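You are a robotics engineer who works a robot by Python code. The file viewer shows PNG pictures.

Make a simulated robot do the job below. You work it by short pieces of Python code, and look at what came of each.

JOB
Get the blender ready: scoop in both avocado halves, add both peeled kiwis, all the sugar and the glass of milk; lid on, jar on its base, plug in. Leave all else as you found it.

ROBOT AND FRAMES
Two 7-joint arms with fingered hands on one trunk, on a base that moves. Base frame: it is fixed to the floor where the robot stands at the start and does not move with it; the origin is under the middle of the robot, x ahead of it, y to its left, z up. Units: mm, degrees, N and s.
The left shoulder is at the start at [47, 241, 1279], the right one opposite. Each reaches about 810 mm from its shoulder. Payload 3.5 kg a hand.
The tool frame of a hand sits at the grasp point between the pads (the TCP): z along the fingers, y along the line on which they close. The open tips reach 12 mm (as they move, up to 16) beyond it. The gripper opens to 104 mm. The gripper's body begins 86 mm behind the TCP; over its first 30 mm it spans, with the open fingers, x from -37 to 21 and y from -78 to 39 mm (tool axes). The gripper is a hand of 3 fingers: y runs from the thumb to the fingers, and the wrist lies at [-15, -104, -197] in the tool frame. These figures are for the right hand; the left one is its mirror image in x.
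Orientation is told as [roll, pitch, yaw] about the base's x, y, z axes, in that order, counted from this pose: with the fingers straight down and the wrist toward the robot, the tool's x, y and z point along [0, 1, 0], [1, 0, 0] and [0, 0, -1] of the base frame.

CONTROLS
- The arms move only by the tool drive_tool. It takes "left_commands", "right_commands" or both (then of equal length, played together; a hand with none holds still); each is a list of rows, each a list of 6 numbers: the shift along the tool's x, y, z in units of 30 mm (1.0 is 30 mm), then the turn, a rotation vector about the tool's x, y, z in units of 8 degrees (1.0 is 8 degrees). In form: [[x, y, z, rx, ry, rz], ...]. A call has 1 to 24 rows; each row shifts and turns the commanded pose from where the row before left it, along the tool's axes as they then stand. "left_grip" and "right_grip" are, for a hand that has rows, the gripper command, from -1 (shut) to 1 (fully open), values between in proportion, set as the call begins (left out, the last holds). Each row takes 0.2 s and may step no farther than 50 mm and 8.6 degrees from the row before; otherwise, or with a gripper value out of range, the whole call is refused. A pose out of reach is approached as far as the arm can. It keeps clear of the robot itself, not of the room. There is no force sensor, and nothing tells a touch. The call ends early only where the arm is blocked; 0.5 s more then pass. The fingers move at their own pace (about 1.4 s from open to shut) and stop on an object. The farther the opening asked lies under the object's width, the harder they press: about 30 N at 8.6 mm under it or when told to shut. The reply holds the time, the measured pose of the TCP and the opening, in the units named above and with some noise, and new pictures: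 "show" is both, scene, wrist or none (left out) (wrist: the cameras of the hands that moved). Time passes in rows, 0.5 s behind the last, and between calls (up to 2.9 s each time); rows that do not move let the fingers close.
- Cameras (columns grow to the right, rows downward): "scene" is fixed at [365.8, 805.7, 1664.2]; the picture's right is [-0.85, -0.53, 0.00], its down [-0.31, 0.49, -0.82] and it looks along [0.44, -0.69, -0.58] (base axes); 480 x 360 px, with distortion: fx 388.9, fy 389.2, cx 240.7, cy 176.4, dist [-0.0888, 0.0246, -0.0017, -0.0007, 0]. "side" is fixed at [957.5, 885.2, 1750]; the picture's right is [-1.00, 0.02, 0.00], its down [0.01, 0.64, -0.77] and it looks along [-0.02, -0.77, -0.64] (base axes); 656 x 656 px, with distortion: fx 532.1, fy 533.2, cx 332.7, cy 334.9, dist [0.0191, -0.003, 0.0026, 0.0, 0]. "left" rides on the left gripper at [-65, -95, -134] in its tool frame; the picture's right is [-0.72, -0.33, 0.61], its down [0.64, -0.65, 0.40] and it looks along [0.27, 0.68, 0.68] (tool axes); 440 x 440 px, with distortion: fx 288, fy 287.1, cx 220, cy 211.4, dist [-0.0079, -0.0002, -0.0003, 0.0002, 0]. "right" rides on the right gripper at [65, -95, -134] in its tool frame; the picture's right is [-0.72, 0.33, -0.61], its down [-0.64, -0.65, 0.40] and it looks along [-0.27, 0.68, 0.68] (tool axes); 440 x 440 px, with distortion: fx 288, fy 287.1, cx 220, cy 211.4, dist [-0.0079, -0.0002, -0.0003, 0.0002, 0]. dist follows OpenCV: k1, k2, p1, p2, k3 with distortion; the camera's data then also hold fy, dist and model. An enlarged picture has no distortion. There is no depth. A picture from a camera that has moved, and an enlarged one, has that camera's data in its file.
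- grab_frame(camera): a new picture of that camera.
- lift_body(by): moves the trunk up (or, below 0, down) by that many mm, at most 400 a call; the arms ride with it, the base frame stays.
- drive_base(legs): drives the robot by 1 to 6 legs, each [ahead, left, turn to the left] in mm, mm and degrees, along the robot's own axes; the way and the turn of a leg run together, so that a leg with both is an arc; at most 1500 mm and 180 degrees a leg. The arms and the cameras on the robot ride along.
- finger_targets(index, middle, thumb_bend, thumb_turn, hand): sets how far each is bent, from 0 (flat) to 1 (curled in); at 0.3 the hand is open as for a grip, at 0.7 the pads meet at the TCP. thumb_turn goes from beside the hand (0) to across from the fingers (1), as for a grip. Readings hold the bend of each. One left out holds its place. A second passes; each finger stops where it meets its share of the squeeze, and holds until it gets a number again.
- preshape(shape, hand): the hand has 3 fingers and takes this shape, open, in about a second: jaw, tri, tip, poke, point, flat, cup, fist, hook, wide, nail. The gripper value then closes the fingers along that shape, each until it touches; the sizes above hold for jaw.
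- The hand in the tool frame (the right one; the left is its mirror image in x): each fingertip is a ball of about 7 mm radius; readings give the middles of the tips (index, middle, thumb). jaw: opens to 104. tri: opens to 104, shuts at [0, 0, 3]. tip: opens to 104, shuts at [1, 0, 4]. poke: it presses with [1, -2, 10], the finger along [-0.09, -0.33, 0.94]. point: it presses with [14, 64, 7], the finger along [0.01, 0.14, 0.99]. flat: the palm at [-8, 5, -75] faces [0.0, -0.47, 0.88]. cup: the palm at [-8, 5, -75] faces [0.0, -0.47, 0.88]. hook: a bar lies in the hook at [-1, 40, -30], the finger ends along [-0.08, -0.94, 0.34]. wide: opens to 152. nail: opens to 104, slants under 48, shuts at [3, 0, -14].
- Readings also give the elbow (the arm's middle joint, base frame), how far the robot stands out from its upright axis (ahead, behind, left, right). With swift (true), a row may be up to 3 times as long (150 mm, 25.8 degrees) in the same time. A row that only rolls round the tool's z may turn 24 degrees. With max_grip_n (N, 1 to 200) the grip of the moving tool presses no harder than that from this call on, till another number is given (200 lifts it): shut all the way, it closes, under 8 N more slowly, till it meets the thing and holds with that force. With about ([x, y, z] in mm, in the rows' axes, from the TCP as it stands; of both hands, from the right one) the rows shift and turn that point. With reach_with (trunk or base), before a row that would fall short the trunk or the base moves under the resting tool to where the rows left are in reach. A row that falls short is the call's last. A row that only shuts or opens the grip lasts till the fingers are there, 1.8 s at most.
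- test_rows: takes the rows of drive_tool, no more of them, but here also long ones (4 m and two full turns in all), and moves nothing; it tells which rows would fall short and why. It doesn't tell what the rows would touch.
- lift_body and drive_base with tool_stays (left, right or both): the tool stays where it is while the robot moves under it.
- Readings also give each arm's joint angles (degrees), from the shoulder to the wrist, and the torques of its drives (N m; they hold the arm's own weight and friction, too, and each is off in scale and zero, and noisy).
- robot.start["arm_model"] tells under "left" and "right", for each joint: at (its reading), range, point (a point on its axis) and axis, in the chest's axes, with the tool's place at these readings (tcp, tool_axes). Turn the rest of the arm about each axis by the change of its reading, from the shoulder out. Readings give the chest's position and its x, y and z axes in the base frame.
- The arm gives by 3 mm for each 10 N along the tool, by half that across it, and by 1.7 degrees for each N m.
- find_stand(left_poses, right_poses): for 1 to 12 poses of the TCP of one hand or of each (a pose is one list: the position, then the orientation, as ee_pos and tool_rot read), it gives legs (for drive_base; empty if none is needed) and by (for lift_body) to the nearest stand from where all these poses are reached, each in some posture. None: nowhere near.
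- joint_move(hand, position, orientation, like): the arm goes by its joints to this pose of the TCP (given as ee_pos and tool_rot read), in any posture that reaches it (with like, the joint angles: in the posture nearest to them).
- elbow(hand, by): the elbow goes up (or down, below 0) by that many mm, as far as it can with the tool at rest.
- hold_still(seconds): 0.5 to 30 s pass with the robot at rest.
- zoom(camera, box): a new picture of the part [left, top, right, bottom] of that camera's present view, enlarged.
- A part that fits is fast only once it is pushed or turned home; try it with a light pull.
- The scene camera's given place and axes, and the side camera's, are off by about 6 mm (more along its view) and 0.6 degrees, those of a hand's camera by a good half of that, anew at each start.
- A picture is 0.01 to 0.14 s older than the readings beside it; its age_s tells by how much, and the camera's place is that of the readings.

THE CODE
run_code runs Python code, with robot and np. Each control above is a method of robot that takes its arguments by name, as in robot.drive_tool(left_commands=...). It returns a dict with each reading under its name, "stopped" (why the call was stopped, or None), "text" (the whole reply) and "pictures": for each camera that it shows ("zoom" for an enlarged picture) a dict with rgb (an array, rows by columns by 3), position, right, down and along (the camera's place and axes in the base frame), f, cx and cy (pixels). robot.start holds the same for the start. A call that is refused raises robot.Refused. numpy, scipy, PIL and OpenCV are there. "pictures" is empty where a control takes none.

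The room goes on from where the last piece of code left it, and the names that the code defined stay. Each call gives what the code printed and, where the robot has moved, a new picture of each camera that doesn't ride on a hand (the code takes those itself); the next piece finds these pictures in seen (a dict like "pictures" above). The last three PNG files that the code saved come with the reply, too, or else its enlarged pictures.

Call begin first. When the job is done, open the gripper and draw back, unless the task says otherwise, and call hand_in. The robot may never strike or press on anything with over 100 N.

Request:
begin()

```text
The code runs in /workdir/runs/start0.
clock: 0.0
left_ee_pos: [508.4, 259.8, 1095.7]
left_tool_rot: [0.0, 0.0, 0.0]
left_gripper_width: 103.8
left_shape: jaw
left_bend: [0.3, 0.3, 0.3, 0.97]
left_fingertips: [[-5.9, 58.4, 3.2], [10.3, 60.0, 3.6], [0.2, -59.1, 1.8]]
left_joint angles: [58.4, 49.5, -41.1, 115.3, 47.9, -91.9, 45.4]
left_joint torques: [11.05, 3.75, 4.91, 1.57, -0.31, 0.41, 0.0]
left_elbow: [229.5, 456.7, 1173.2]
right_ee_pos: [444.4, -161.3, 1140.5]
right_tool_rot: [0.0, -0.1, -0.1]
right_gripper_width: 103.6
right_shape: jaw
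right_bend: [0.3, 0.3, 0.3, 0.97]
right_fingertips: [[5.7, 58.2, 3.5], [-10.6, 59.1, 3.5], [0.5, -59.4, 1.7]]
right_joint angles: [85.2, 45.4, -66.6, 128.3, -121.7, 99.2, -106.3]
right_joint torques: [9.61, -0.1, 6.0, -1.54, -0.57, -0.32, 0.0]
right_elbow: [275.3, -435.8, 1254.4]
trunk travel left (down, up): [-375.0, 379.0]
robot x, y, heading: [0.3, -0.6, 0.1]
stands out: [585.0, 240.0, 535.0, 507.0]
chest position: [27.3, -0.4, 1280.7]
chest axes: [[0.9972, 0.0, -0.0753], [0.0, 1.0, 0.0], [0.0753, 0.0, 0.9972]]
at 0 s; pictures: scene, side
```

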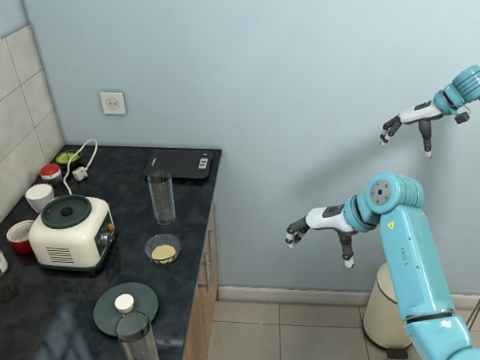

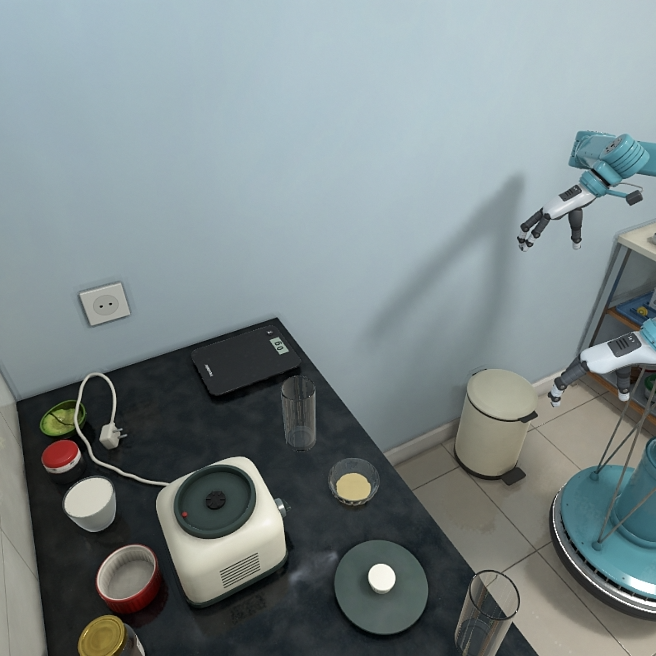

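```python
import numpy as np, json
from PIL import Image
print(robot.start.keys())
print(json.dumps(robot.start['arm_model'],default=lambda x:np.array(x).tolist()))
print(robot.start['text'])
for k,v in robot.start['pictures'].items():
    print(k,{a:(b if a!='rgb' else b.shape) for a,b in v.items()})
def save(p,n,s=1):
    im=Image.fromarray(np.asarray(p['rgb']).astype('uint8'))
    if s!=1: im=im.resize((int(im.width*s),int(im.height*s)),Image.LANCZOS)
    im.save(n)
r=robot.grab_frame(camera='left'); print(r['text']); save(r['pictures']['left'],'l.png',2)
r=robot.grab_frame(camera='right'); save(r['pictures']['right'],'r.png',2)
r=robot.zoom(camera='side',box=[0,330,330,656]); print(r['text']); save(r['pictures']['zoom'],'z.png')
print({a:(b if a!='rgb' else b.shape) for a,b in r['pictures']['zoom'].items()})
```

```text
dict_keys(['stopped', 'text', 'clock', 'left_ee_pos', 'left_tool_rot', 'left_gripper_width', 'left_shape', 'left_bend', 'left_fingertips', 'left_joint angles', 'left_joint torques', 'left_elbow', 'right_ee_pos', 'right_tool_rot', 'right_gripper_width', 'right_shape', 'right_bend', 'right_fingertips', 'right_joint angles', 'right_joint torques', 'right_elbow', 'trunk travel left (down, up)', 'robot x, y, heading', 'stands out', 'chest position', 'chest axes', 'pictures', 'arm_model'])
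{"left": {"at": [58.45, 49.52, -41.15, 115.33, 47.88, -91.93, 45.41], "range": [[-66.0, 170.0], [-23.0, 147.0], [-147.0, 147.0], [2.0, 144.0], [-164.0, 164.0], [-115.0, 115.0], [-172.0, 172.0]], "point": [[20.0, 173.5, 0.0], [20.0, 240.5, 0.0], [70.1, 309.3, -30.7], [210.4, 457.7, -91.5], [279.8, 408.8, -52.2], [375.4, 274.1, 40.3], [411.7, 274.1, -1.0]], "axis": [[0.0, -1.0, 0.0], [0.5233, 0.0, 0.8522], [-0.5532, -0.7607, 0.3397], [0.1438, -0.4888, -0.8605], [-0.505, 0.7115, -0.4886], [-0.5348, -0.7022, -0.47], [-0.6601, 0.0, 0.7512]], "slides": [false, false, false, false, false, false, false], "tcp": [494.4, 259.0, -148.5], "tool_axes": [[-0.0003, 1.0, -0.0002], [0.9972, 0.0003, 0.0751], [0.0751, -0.0002, -0.9972]]}, "right": {"at": [85.16, 45.36, -66.6, 128.34, -121.68, 99.24, -106.34], "range": [[-66.0, 170.0], [-23.0, 147.0], [-147.0, 147.0], [2.0, 144.0], [-164.0, 164.0], [-115.0, 115.0], [-172.0, 172.0]], "point": [[20.0, -173.5, 0.0], [20.0, -240.5, 0.0], [83.4, -304.9, -5.4], [250.8, -436.6, -8.1], [287.9, -356.7, 23.7], [307.3, -177.4, 81.3], [343.6, -177.4, 39.9]], "axis": [[0.0, -1.0, 0.0], [-0.0844, 0.0, -0.9964], [0.7002, -0.7115, -0.0593], [-0.2041, -0.2791, 0.9383], [0.1023, 0.9472, 0.304], [-0.7213, 0.281, -0.633], [0.6597, 0.0004, -0.7515]], "slides": [false, false, false, false, false, false, false], "tcp": [426.1, -162.3, -107.6], "tool_axes": [[-0.0005, 1.0, 0.0001], [0.9972, 0.0005, 0.0746], [0.0746, 0.0002, -0.9972]]}}
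clock: 0.0
left_ee_pos: [508.4, 259.8, 1095.7]
left_tool_rot: [0.0, 0.0, 0.0]
left_gripper_width: 103.8
left_shape: jaw
left_bend: [0.3, 0.3, 0.3, 0.97]
left_fingertips: [[-5.9, 58.4, 3.2], [10.3, 60.0, 3.6], [0.2, -59.1, 1.8]]
left_joint angles: [58.4, 49.5, -41.1, 115.3, 47.9, -91.9, 45.4]
left_joint torques: [11.05, 3.75, 4.91, 1.57, -0.31, 0.41, 0.0]
left_elbow: [229.5, 456.7, 1173.2]
right_ee_pos: [444.4, -161.3, 1140.5]
right_tool_rot: [0.0, -0.1, -0.1]
right_gripper_width: 103.6
right_shape: jaw
right_bend: [0.3, 0.3, 0.3, 0.97]
right_fingertips: [[5.7, 58.2, 3.5], [-10.6, 59.1, 3.5], [0.5, -59.4, 1.7]]
right_joint angles: [85.2, 45.4, -66.6, 128.3, -121.7, 99.2, -106.3]
right_joint torques: [9.61, -0.1, 6.0, -1.54, -0.57, -0.32, 0.0]
right_elbow: [275.3, -435.8, 1254.4]
trunk travel left (down, up): [-375.0, 379.0]
robot x, y, heading: [0.3, -0.6, 0.1]
stands out: [585.0, 240.0, 535.0, 507.0]
chest position: [27.3, -0.4, 1280.7]
chest axes: [[0.9972, 0.0, -0.0753], [0.0, 1.0, 0.0], [0.0753, 0.0, 0.9972]]
scene {'position': array([ 365.8,  805.7, 1664.2]), 'right': array([-0.8462, -0.5329,  0.    ]), 'down': array([-0.3067,  0.4871, -0.8177]), 'along': array([ 0.4357, -0.692 , -0.5756]), 'f': 388.9, 'cx': 240.7, 'cy': 176.4, 'fy': 389.2, 'dist': array([-0.0888,  0.0246, -0.0017, -0.0007,  0.    ]), 'model': 'radial', 'age_s': 0.106, 'rgb': (360, 480, 3)}
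right {'position': array([ 347.5,  -97.4, 1275.9]), 'right': array([ 0.3292, -0.7179,  0.6135]), 'down': array([-0.6522, -0.6426, -0.4021]), 'along': array([ 0.6829, -0.2677, -0.6797]), 'f': 288.0, 'cx': 220.0, 'cy': 211.4, 'fy': 287.1, 'dist': array([-0.0079, -0.0002, -0.0003,  0.0002,  0.    ]), 'model': 'radial', 'age_s': 0.042, 'rgb': (440, 440, 3)}
left {'position': array([ 414.3,  193.4, 1229.3]), 'right': array([-0.326 , -0.7194, -0.6134]), 'down': array([-0.653 ,  0.6405, -0.4042]), 'along': array([ 0.6836,  0.2688, -0.6785]), 'f': 288.0, 'cx': 220.0, 'cy': 211.4, 'fy': 287.1, 'dist': array([-0.0079, -0.0002, -0.0003,  0.0002,  0.    ]), 'model': 'radial', 'age_s': 0.026, 'rgb': (440, 440, 3)}
side {'position': array([ 957.5,  885.2, 1750. ]), 'right': array([-0.9998,  0.0199,  0.    ]), 'down': array([ 0.0126,  0.6352, -0.7723]), 'along': array([-0.0154, -0.7721, -0.6353]), 'f': 532.1, 'cx': 332.7, 'cy': 334.9, 'fy': 533.2, 'dist': array([ 0.0191, -0.003 ,  0.0026,  0.    ,  0.    ]), 'model': 'radial', 'age_s': 0.057, 'rgb': (656, 656, 3)}
taken
2.00 times; it has an f, cx and cy of its own
{'position': array([ 957.5,  885.2, 1750. ]), 'right': array([-0.9998,  0.0199,  0.    ]), 'down': array([ 0.0126,  0.6352, -0.7723]), 'along': array([-0.0154, -0.7721, -0.6353]), 'f': 1065.0, 'cx': 661.3, 'cy': 16.1, 'age_s': 0.057, 'rgb': (656, 656, 3)}
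at 0 s; pictures: l.png, r.png, z.png
```

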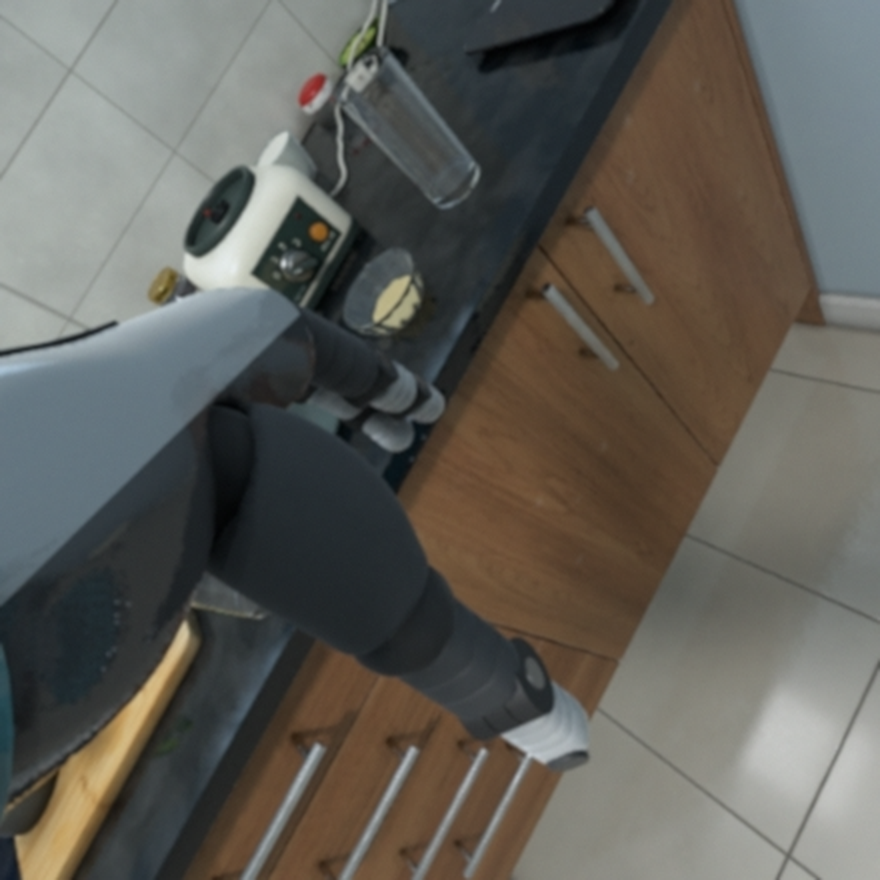

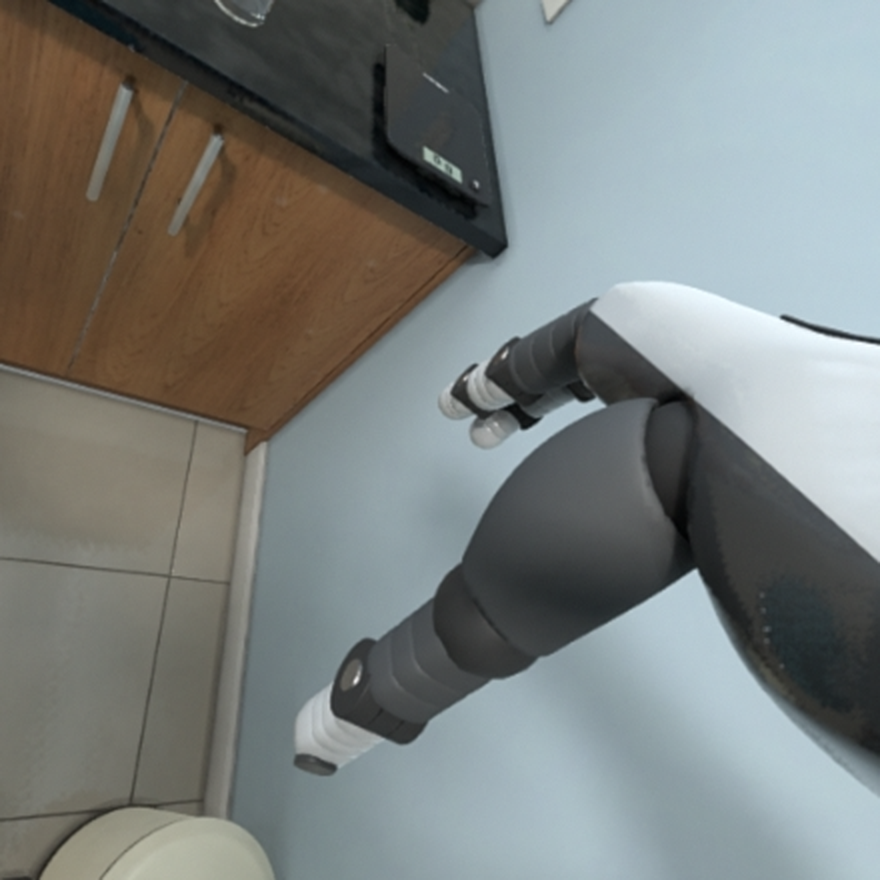

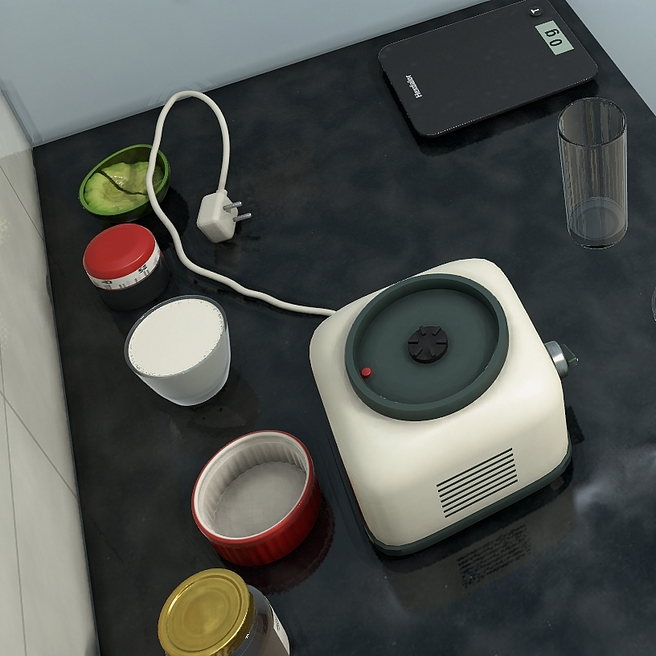

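```python
import cv2
from scipy.spatial.transform import Rotation as Rot
np.set_printoptions(precision=1,suppress=True,linewidth=150)
R0=np.array([[0,1,0],[1,0,0],[0,0,-1]],float).T
def rpy2R(r): return Rot.from_euler('xyz',r,degrees=True).as_matrix()@R0
def R2rpy(R): return Rot.from_matrix(R@R0.T).as_euler('xyz',degrees=True)
def Kof(p): return np.array([[p['f'],0,p['cx']],[0,p.get('fy',p['f']),p['cy']],[0,0,1.]])
def ray(p,u,v):
    d=p.get('dist',None)
    if d is not None:
        x,y=cv2.undistortPoints(np.array([[[u,v]]],float),Kof(p),np.array(d,float))[0,0]
    else:
        x=(u-p['cx'])/p['f']; y=(v-p['cy'])/p['f']
    w=np.array(p['right'])*x+np.array(p['down'])*y+np.array(p['along'])
    return np.array(p['position'],float),w/np.linalg.norm(w)
def atz(p,u,v,z):
    o,w=ray(p,u,v); return o+w*(z-o[2])/w[2]
def proj(p,X):
    X=np.atleast_2d(np.array(X,float))-p['position']
    C=np.stack([X@p['right'],X@p['down'],X@p['along']],1)
    d=p.get('dist',None)
    uv,_=cv2.projectPoints(C,np.zeros(3),np.zeros(3),Kof(p),np.array(d,float) if d is not None else np.zeros(5))
    return uv[:,0,:].squeeze()
def tri(*obs):
    A=np.zeros((3,3));b=np.zeros(3);rs=[]
    for p,u,v in obs:
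        o,w=ray(p,u,v);M=np.eye(3)-np.outer(w,w);A+=M;b+=M@o;rs.append((o,M))
    X=np.linalg.solve(A,b)
    return X,[round(float(np.linalg.norm(M@(X-o))),1) for o,M in rs]
def Z(cam,box,n=None):
    p=robot.zoom(camera=cam,box=list(box))['pictures']['zoom']
    if n: save(p,n)
    return p
def G(cam,n=None,s=2):
    p=robot.grab_frame(camera=cam)['pictures'][cam]
    if n: save(p,n,s)
    return p
S0=robot.start['pictures']
z1=Z('side',[300,400,556,656],'a.png')
z2=Z('scene',[0,120,240,360],'b.png')
z3=Z('side',[20,260,180,480],'c.png')
```

```text
at 0 s; pictures: a.png, b.png, c.png
```

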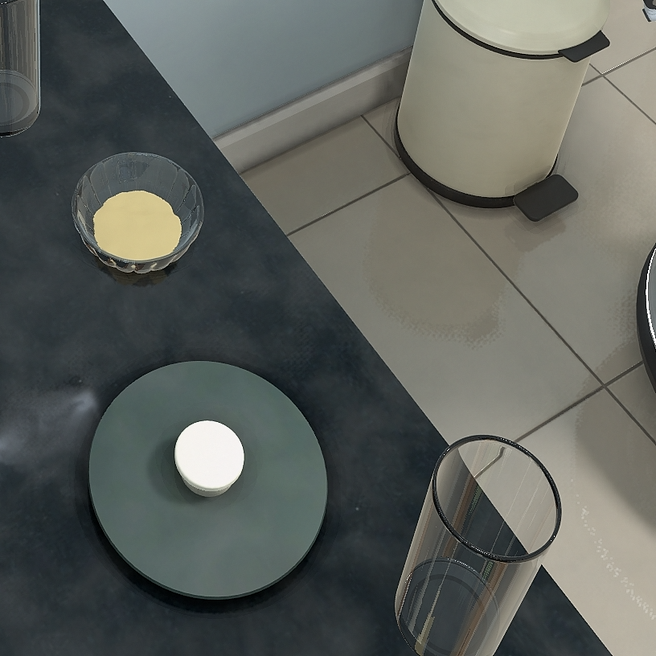

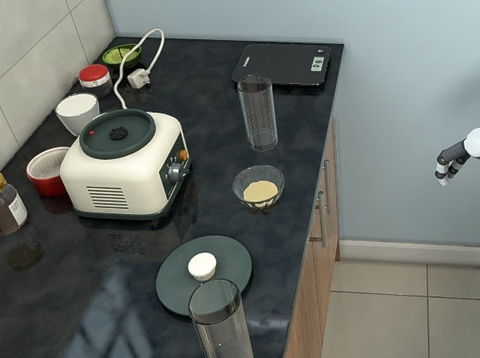

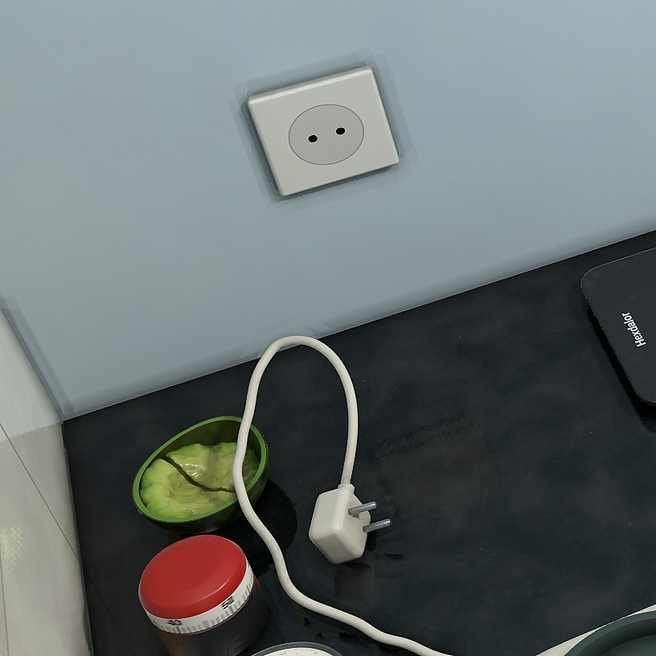

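```python
sc,sd,L0,Rr0=S0['scene'],S0['side'],S0['left'],S0['right']
print('front corner',tri((sc,222,150),(sd,277,318),(Rr0,254,122)))
print('back corner',tri((sc,64,146),(sd,17,402)))
print('socket',tri((sc,113.5,103),(sd,105.5,305)))
print('coupler',tri((sc,67,211),(sd,216,499),(L0,110,106)))
print('lidknob',tri((sc,124,301),(sd,381,576)))
print('timer',tri((sc,50,170),(sd,60,455),(L0,156,46)))
print('sugar',tri((sc,163,252),(sd,353,487)))
print('cylinder',tri((sc,133,326),(sd,494,596)))
print('milk',tri((sc,39,192),(sd,89,498)))
print('glass top',tri((sc,159,177),(sd,298,388)))
print('plug',tri((sc,80,174),(sd,110,436)))
```

```text
front corner (array([1085.2, -218.1,  899.2]), [8.9, 4.5, 6.8])
back corner (array([1602.9,   98. ,  925.6]), [5.6, 5.6])
socket (array([1408.4,  -13.9, 1098.5]), [0.2, 0.2])
coupler (array([1132.2,  407. , 1030.1]), [6.4, 4.6, 3.5])
lidknob (array([875.3, 487.1, 942.2]), [1.0, 1.0])
timer (array([1455.1,  251.1,  948.7]), [8.2, 5.2, 4.1])
sugar (array([909.7, 318.4, 930.9]), [0.5, 0.5])
cylinder (array([ 743.5,  567.9, 1052.8]), [0.8, 0.8])
milk (array([1351. ,  364.2,  976.7]), [2.2, 2.2])
glass top (array([1006.7,  200.4, 1062.2]), [0.9, 0.9])
plug (array([1375.8,  202.2,  938.5]), [3.0, 3.0])
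at 0 s; pictures: none, as the robot has not moved
```

```python
z1=Z('side',[40,450,150,560],'a.png')
z2=Z('side',[70,530,195,655],'b.png')
z3=Z('side',[300,430,410,540],'c.png')
```

```text
at 0 s; pictures: a.png, b.png, c.png
```

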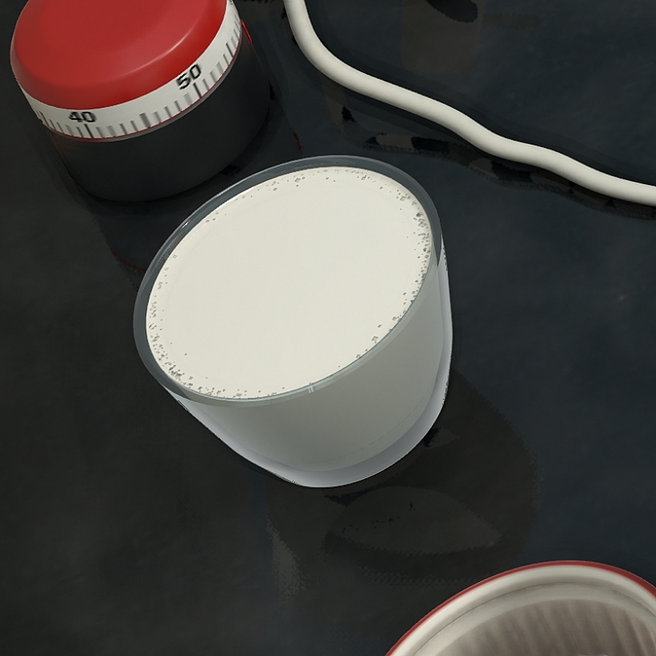

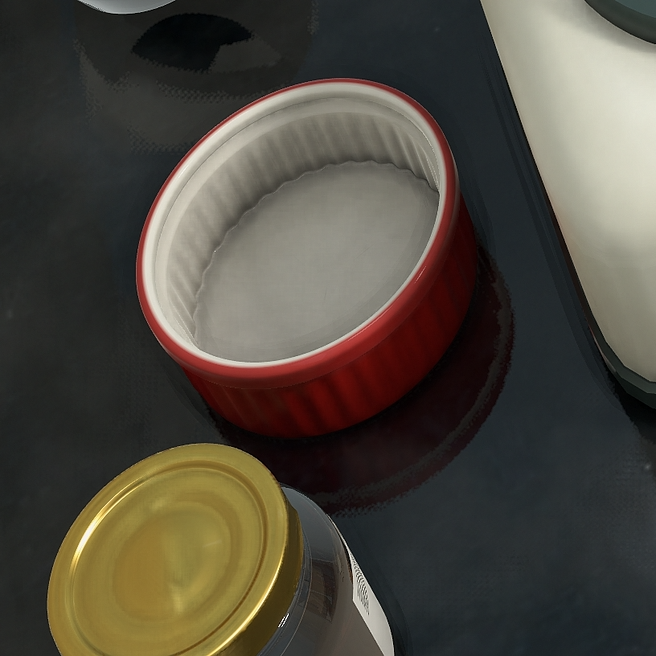

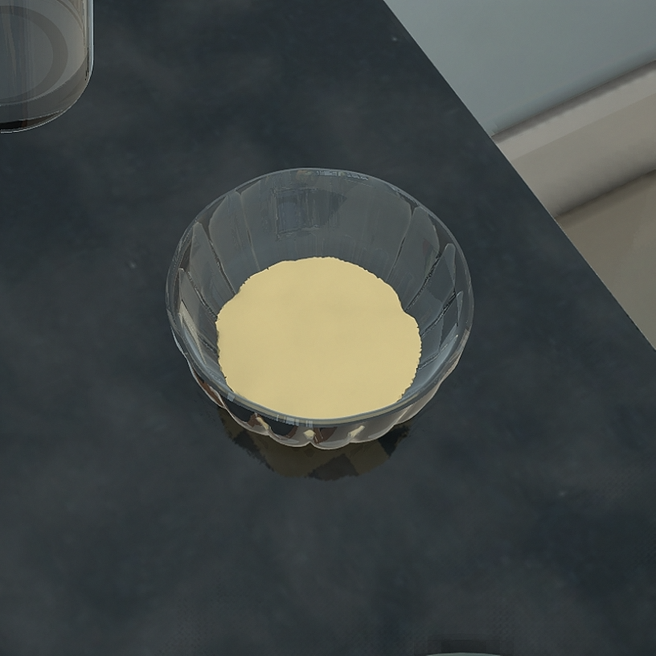

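```python
ST={'last':robot.start}
def upd(r):
    ST['last']=r
    if r.get('stopped'): print('STOPPED:',r['stopped'])
    return r
r=upd(robot.lift_body(by=250)); print(r['text'])
r=upd(robot.drive_base(legs=[[0,0,31]])); print(r['text'])
pl=G('left','l.png'); pr=G('right','r.png')
```

```text
clock: 3.6
left_ee_pos: [508.3, 259.1, 1344.1]
left_tool_rot: [0.0, 0.0, 0.0]
left_gripper_width: 103.8
left_shape: jaw
left_bend: [0.3, 0.3, 0.3, 0.97]
left_fingertips: [[-5.9, 58.4, 3.2], [10.3, 60.0, 3.6], [0.2, -59.1, 1.8]]
left_joint angles: [51.2, 41.3, -33.3, 108.8, 42.1, -95.3, 37.3]
left_joint torques: [12.34, 3.38, 4.63, 1.9, -0.18, 0.38, -0.03]
left_elbow: [222.7, 428.3, 1399.8]
right_ee_pos: [443.7, -162.2, 1391.6]
right_tool_rot: [0.0, 0.0, -0.1]
right_gripper_width: 103.6
right_shape: jaw
right_bend: [0.3, 0.3, 0.3, 0.97]
right_fingertips: [[5.7, 58.2, 3.5], [-10.6, 59.1, 3.5], [0.5, -59.4, 1.7]]
right_joint angles: [84.4, 44.7, -70.8, 122.5, -121.4, 94.7, -108.7]
right_joint torques: [10.54, -0.38, 6.47, -1.66, -0.5, -0.28, -0.01]
right_elbow: [257.0, -430.5, 1513.0]
trunk travel left (down, up): [-625.0, 129.0]
robot x, y, heading: [0.3, -0.6, 0.1]
stands out: [585.0, 240.0, 505.0, 502.0]
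chest position: [0.5, 0.4, 1529.3]
chest axes: [[1.0, 0.0, -0.0039], [0.0, 1.0, 0.0], [0.0039, 0.0, 1.0]]
clock: 5.7
left_ee_pos: [302.7, 484.2, 1346.0]
left_tool_rot: [0.0, 0.1, 31.1]
left_gripper_width: 103.8
left_shape: jaw
left_bend: [0.3, 0.3, 0.3, 0.97]
left_fingertips: [[-5.9, 58.4, 3.2], [10.3, 60.0, 3.6], [0.2, -59.1, 1.8]]
left_joint angles: [51.2, 41.3, -33.3, 108.8, 42.1, -95.3, 37.3]
left_joint torques: [12.4, 3.06, 4.22, 1.74, -0.29, 0.35, -0.04]
left_elbow: [-30.9, 480.0, 1398.1]
right_ee_pos: [464.2, 90.5, 1391.2]
right_tool_rot: [0.0, 0.0, 31.1]
right_gripper_width: 103.6
right_shape: jaw
right_bend: [0.3, 0.3, 0.3, 0.97]
right_fingertips: [[5.7, 58.2, 3.5], [-10.6, 59.1, 3.5], [0.5, -59.4, 1.7]]
right_joint angles: [84.4, 44.7, -70.8, 122.5, -121.4, 94.7, -108.7]
right_joint torques: [9.67, 0.34, 6.41, -1.1, -0.61, -0.42, 0.02]
right_elbow: [440.7, -239.4, 1515.9]
trunk travel left (down, up): [-623.0, 131.0]
robot x, y, heading: [-1.0, 0.1, 31.1]
stands out: [585.0, 240.0, 505.0, 503.0]
chest position: [0.3, 0.7, 1529.4]
chest axes: [[0.8562, 0.5167, -0.0037], [-0.5167, 0.8562, 0.0003], [0.0033, 0.0017, 1.0]]
at 6 s; pictures: scene, side, l.png, r.png
```

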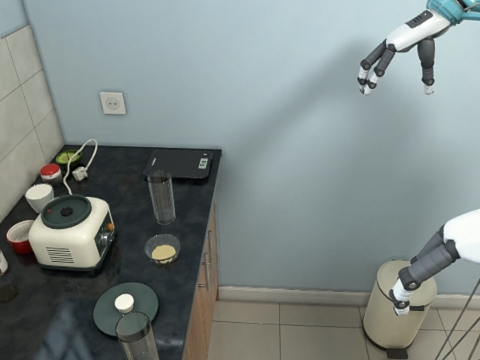

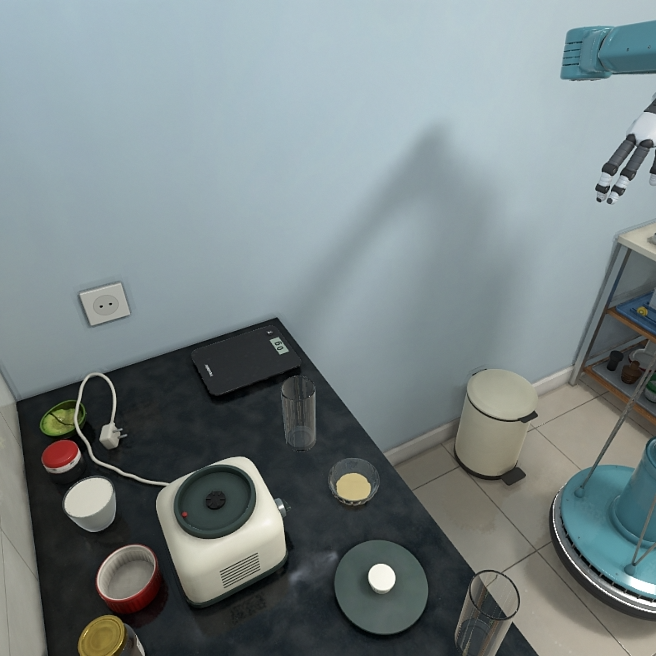

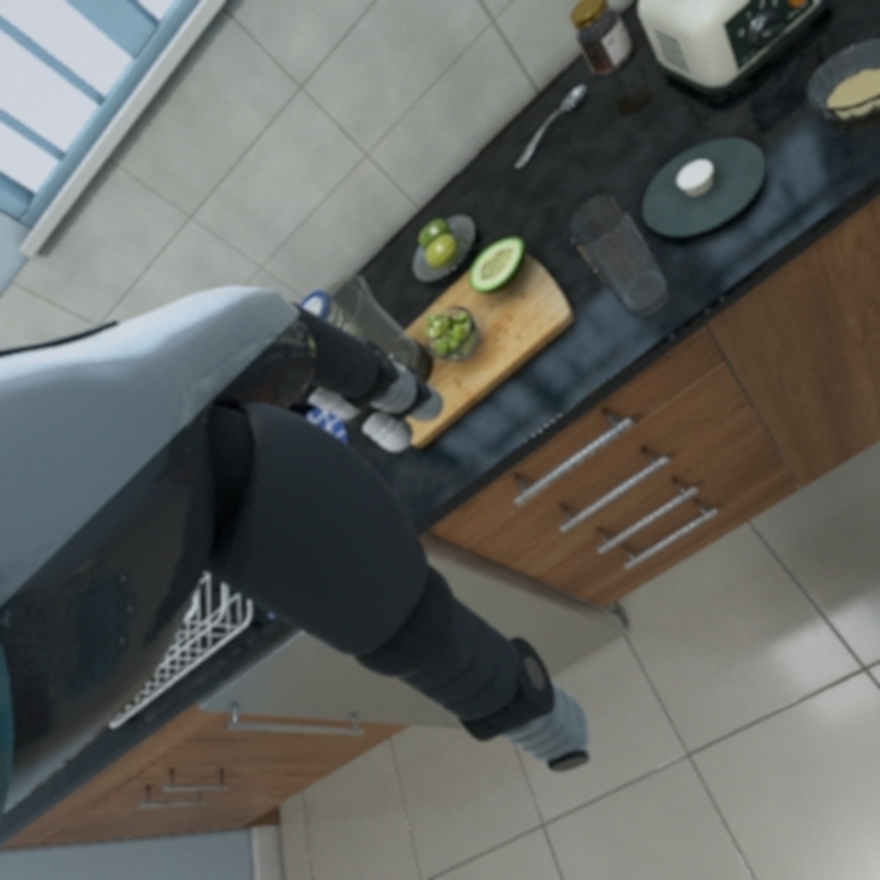

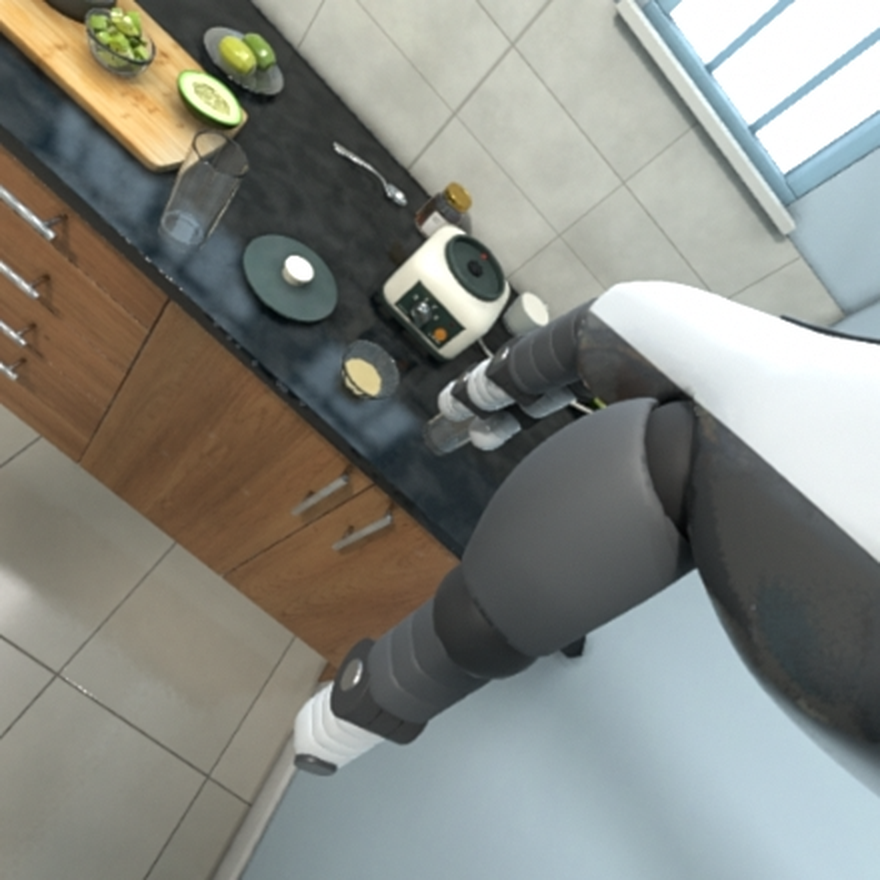

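```python
z1=Z('left',[190,95,280,185],'a.png')
z2=Z('left',[135,115,245,235],'b.png')
z3=Z('right',[35,0,145,90],'c.png')
for n in 'abc':
    im=Image.open(n+'.png'); im.resize((im.width*2,im.height*2),Image.LANCZOS).save(n+'.png')
```

```text
at 6 s; pictures: a.png, b.png, c.png
```

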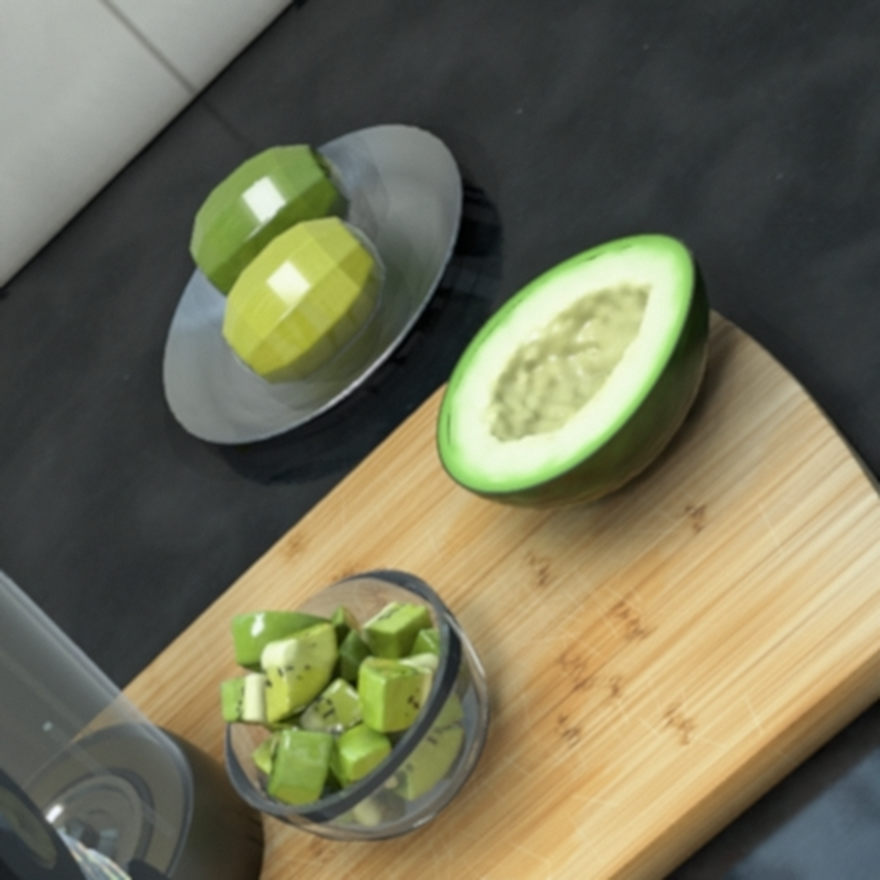

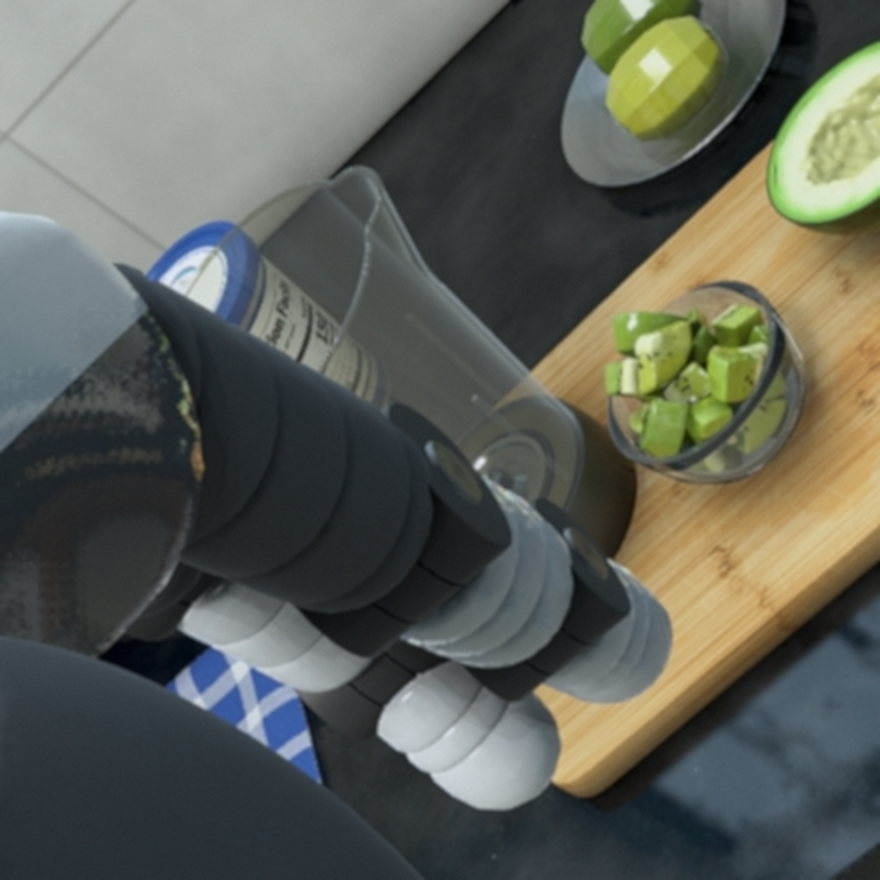

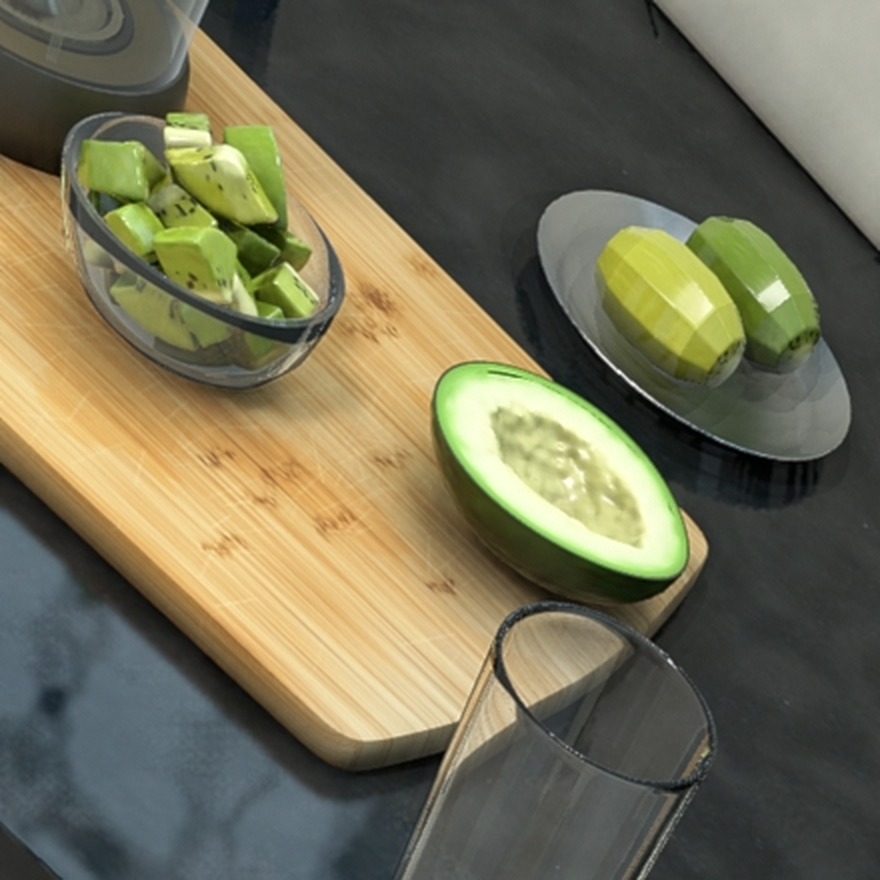

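```python
TH=31.3; OC=np.array([1085.,-218.,0.]); RC=Rot.from_euler('z',TH,degrees=True).as_matrix()
def b2c(p): return RC.T@(np.array(p,float)-OC)
def c2b(p): return RC@np.array(p,float)+OC
def picC(p):
    if p.get('C'): return p
    q=dict(p); q['C']=True; q['position']=b2c(p['position'])
    for k in('right','down','along'): q[k]=RC.T@np.array(p[k])
    return q
def Z(cam,box,n=None,s=None):
    p=picC(robot.zoom(camera=cam,box=[float(b) for b in box])['pictures']['zoom'])
    if s is None: s=2 if cam in('left','right','scene') else 1
    p['s']=s
    if n: save(p,n,s)
    return p
def G(cam,n=None,s=None):
    p=picC(robot.grab_frame(camera=cam)['pictures'][cam])
    if s is None: s=2 if cam in('left','right','scene') else 1
    p['s']=s
    if n: save(p,n,s)
    return p
_ray=ray
def rayS(p,u,v):
    s=p.get('s',1); return _ray(p,(u+.5)/s-.5,(v+.5)/s-.5)
ray=rayS
_proj=proj
def proj(p,X):
    s=p.get('s',1); return (_proj(p,X)+.5)*s-.5
def Rz(a): return Rot.from_euler('z',a,degrees=True).as_matrix()
def Ry(a): return Rot.from_euler('y',a,degrees=True).as_matrix()
def Rx(a): return Rot.from_euler('x',a,degrees=True).as_matrix()
def RV(ax,a): ax=np.array(ax,float); return Rot.from_rotvec(ax/np.linalg.norm(ax)*np.radians(a)).as_matrix()
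def pose(h,r=None):
    r=r or ST['last']
    return b2c(r[h+'_ee_pos']), RC.T@rpy2R(r[h+'_tool_rot'])
def basepose():
    x,y,t=ST['last']['robot x, y, heading']; p=b2c([x,y,0]); return np.array([p[0],p[1],t-TH])
def st(hs=('left','right')):
    r=ST['last']
    print('t',r['clock'],'base',basepose(),'chest',b2c(r['chest position']),'trunk',r['trunk travel left (down, up)'])
    for h in hs:
        p,R=pose(h); print(h,p,'rpy',R2rpy(R),'w',r[h+'_gripper_width'],r[h+'_shape'],'q',np.array(r[h+'_joint angles']),'elb',b2c(r[h+'_elbow']))
def interp(p0,Ra,p1,Rb,mm,deg,n=None):
    rv=Rot.from_matrix(Ra.T@Rb).as_rotvec(); 
    if n is None: n=max(1,int(np.ceil(max(np.linalg.norm(p1-p0)/mm,np.degrees(np.linalg.norm(rv))/deg)-1e-6)))
    return [(p0+(p1-p0)*k/n,Ra@Rot.from_rotvec(rv*k/n).as_matrix()) for k in range(1,n+1)]
def torows(p,R,seq):
    rows=[]
    for q,S in seq:
        rows.append(list(R.T@(q-p)/30)+list(np.degrees(Rot.from_matrix(R.T@S).as_rotvec())/8)); p,R=q,S
    return [[float(x) for x in r] for r in rows]
CMD={}
def cur(h):
    p,R=pose(h)
    if h in CMD: return CMD[h]
    return p,R
def run(seqs,grip=None,**kw):
    n=max(len(s) for s in seqs.values())
    for h in seqs: seqs[h]=list(seqs[h])+[seqs[h][-1]]*(n-len(seqs[h]))
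    for i in range(0,n,24):
        a=dict(kw)
        for h,s in seqs.items():
            p,R=cur(h); a[h+'_commands']=torows(p,R,s[i:i+24])
            if grip and grip.get(h) is not None and i==0: a[h+'_grip']=float(grip[h])
        r=upd(robot.drive_tool(**a))
        bad=bool(r['stopped'])
        for h,s in seqs.items():
            CMD[h]=s[i:i+24][-1]
            p,R=pose(h); e=p-CMD[h][0]; ea=np.degrees(np.linalg.norm(Rot.from_matrix(R.T@CMD[h][1]).as_rotvec()))
            if np.linalg.norm(e)>3 or ea>1.5: print('  dev',h,e,round(ea,1))
            if bad: CMD.pop(h)
        if bad: print(r['text'][:600]); return False
    return True
def mkseq(h,wps,mm,deg):
    p,R=cur(h); seq=[]
    for q,S in wps:
        q=p if q is None else np.array(q,float); S=R if S is None else S
        seq+=interp(p,R,q,S,mm,deg); p,R=q,S
    return seq
def path(h,wps,mm=30,deg=7,grip=None,**kw): return run({h:mkseq(h,wps,mm,deg)},{h:grip},**kw)
def mv(h,p=None,R=None,mm=30,deg=7,grip=None,**kw): return path(h,[(p,R)],mm,deg,grip,**kw)
def rel(h,d,**kw): return mv(h,cur(h)[0]+np.array(d,float),**kw)
def gw(w): return float(np.clip(w/52.-1,-1,1))
def grip(h,g,n=1,**kw): return run({h:[cur(h)]*n},{h:g},**kw)
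def goto(u,v,t=0,**kw):
    b=basepose(); d=Rz(-b[2])@np.array([u-b[0],v-b[1],0]); legs=[]
    if np.hypot(d[0],d[1])>1: legs.append([float(d[0]),float(d[1]),0])
    if abs(t-b[2])>0.3: legs.append([0,0,float(t-b[2])])
    r=upd(robot.drive_base(legs=legs,**kw)); CMD.clear(); return r
def lift(by,**kw):
    r=upd(robot.lift_body(by=float(by),**kw)); CMD.clear(); return r
def ori(roll=0,pitch=0,yaw=0): return rpy2R([roll,pitch,yaw])
goto(-560,1250,0); st()
pl=G('left','l.png'); pr=G('right','r.png')
```

```text
t 9.3 base [-558.  1246.5    0. ] chest [-558.8 1246.3 1528.7] trunk [-623.0, 131.0]
left [ -48.9 1503.1 1345.7] rpy [-0.1  0.  -0.3] w 103.8 jaw q [ 51.2  41.3 -33.3 108.8  42.1 -95.4  37.3] elb [-335.4 1671.5 1397.3]
right [-117.7 1083.1 1390.9] rpy [ 0.   0.1 -0.2] w 103.6 jaw q [  84.4   44.7  -70.8  122.5 -121.4   94.7 -108.7] elb [-306.6  812.4 1517. ]
at 9 s; pictures: scene, side, l.png, r.png
```

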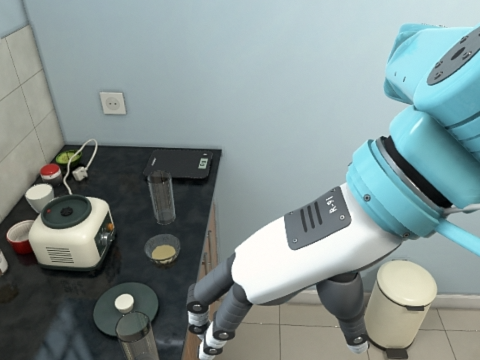

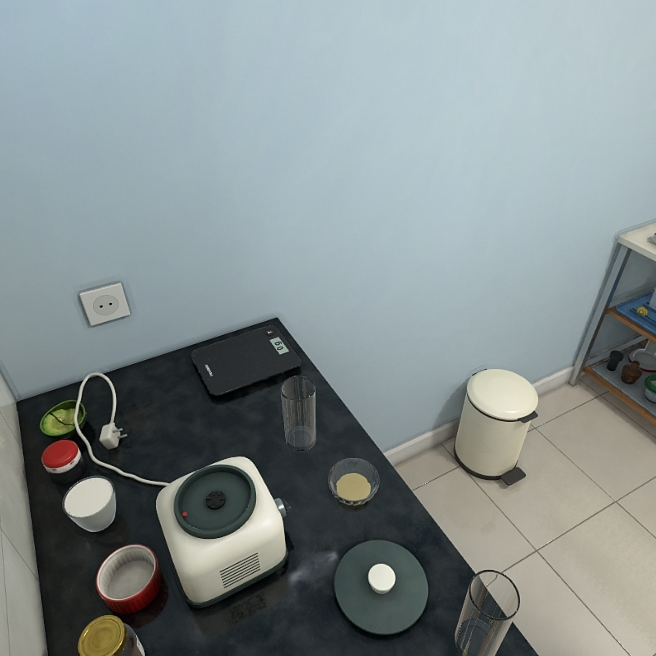

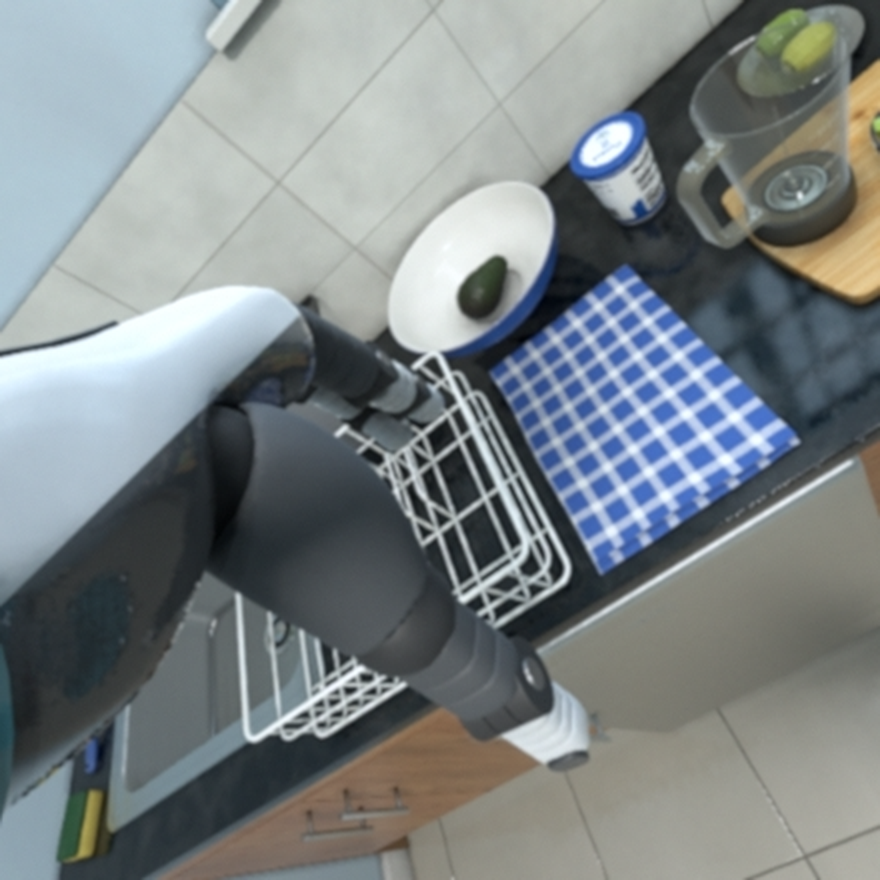

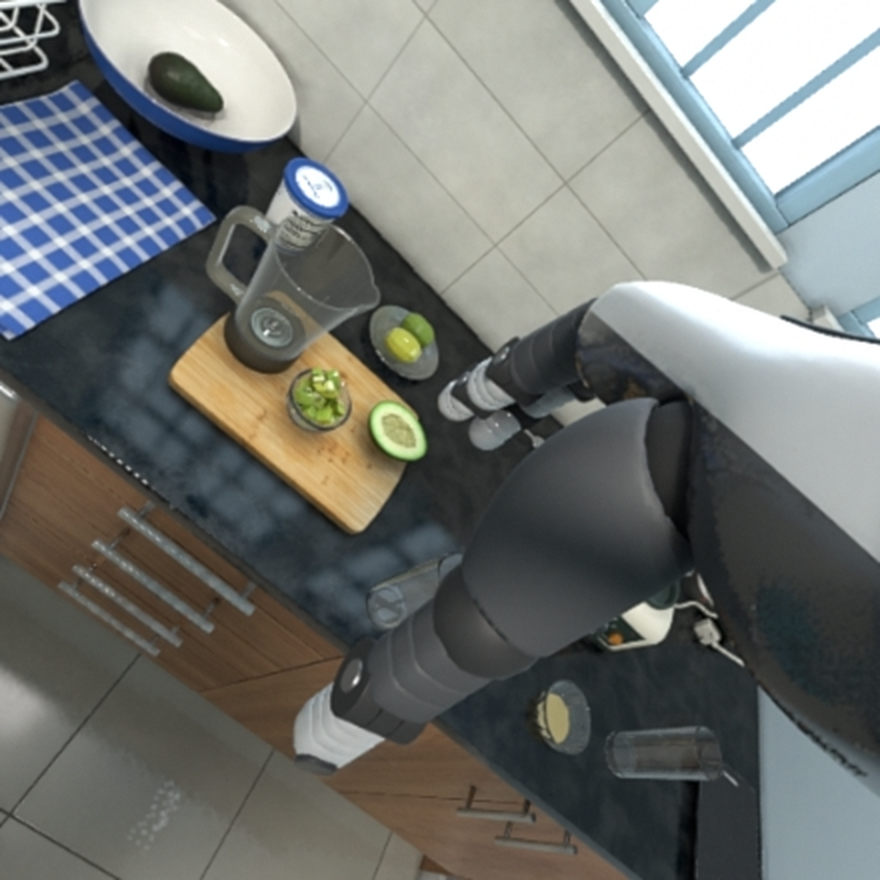

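```python
z1=Z('right',[165,180,235,250],'a.png')
z2=Z('side',[10,365,120,475],'b.png')
z3=Z('right',[90,90,200,200],'c.png')
```

```text
at 9 s; pictures: a.png, b.png, c.png
```

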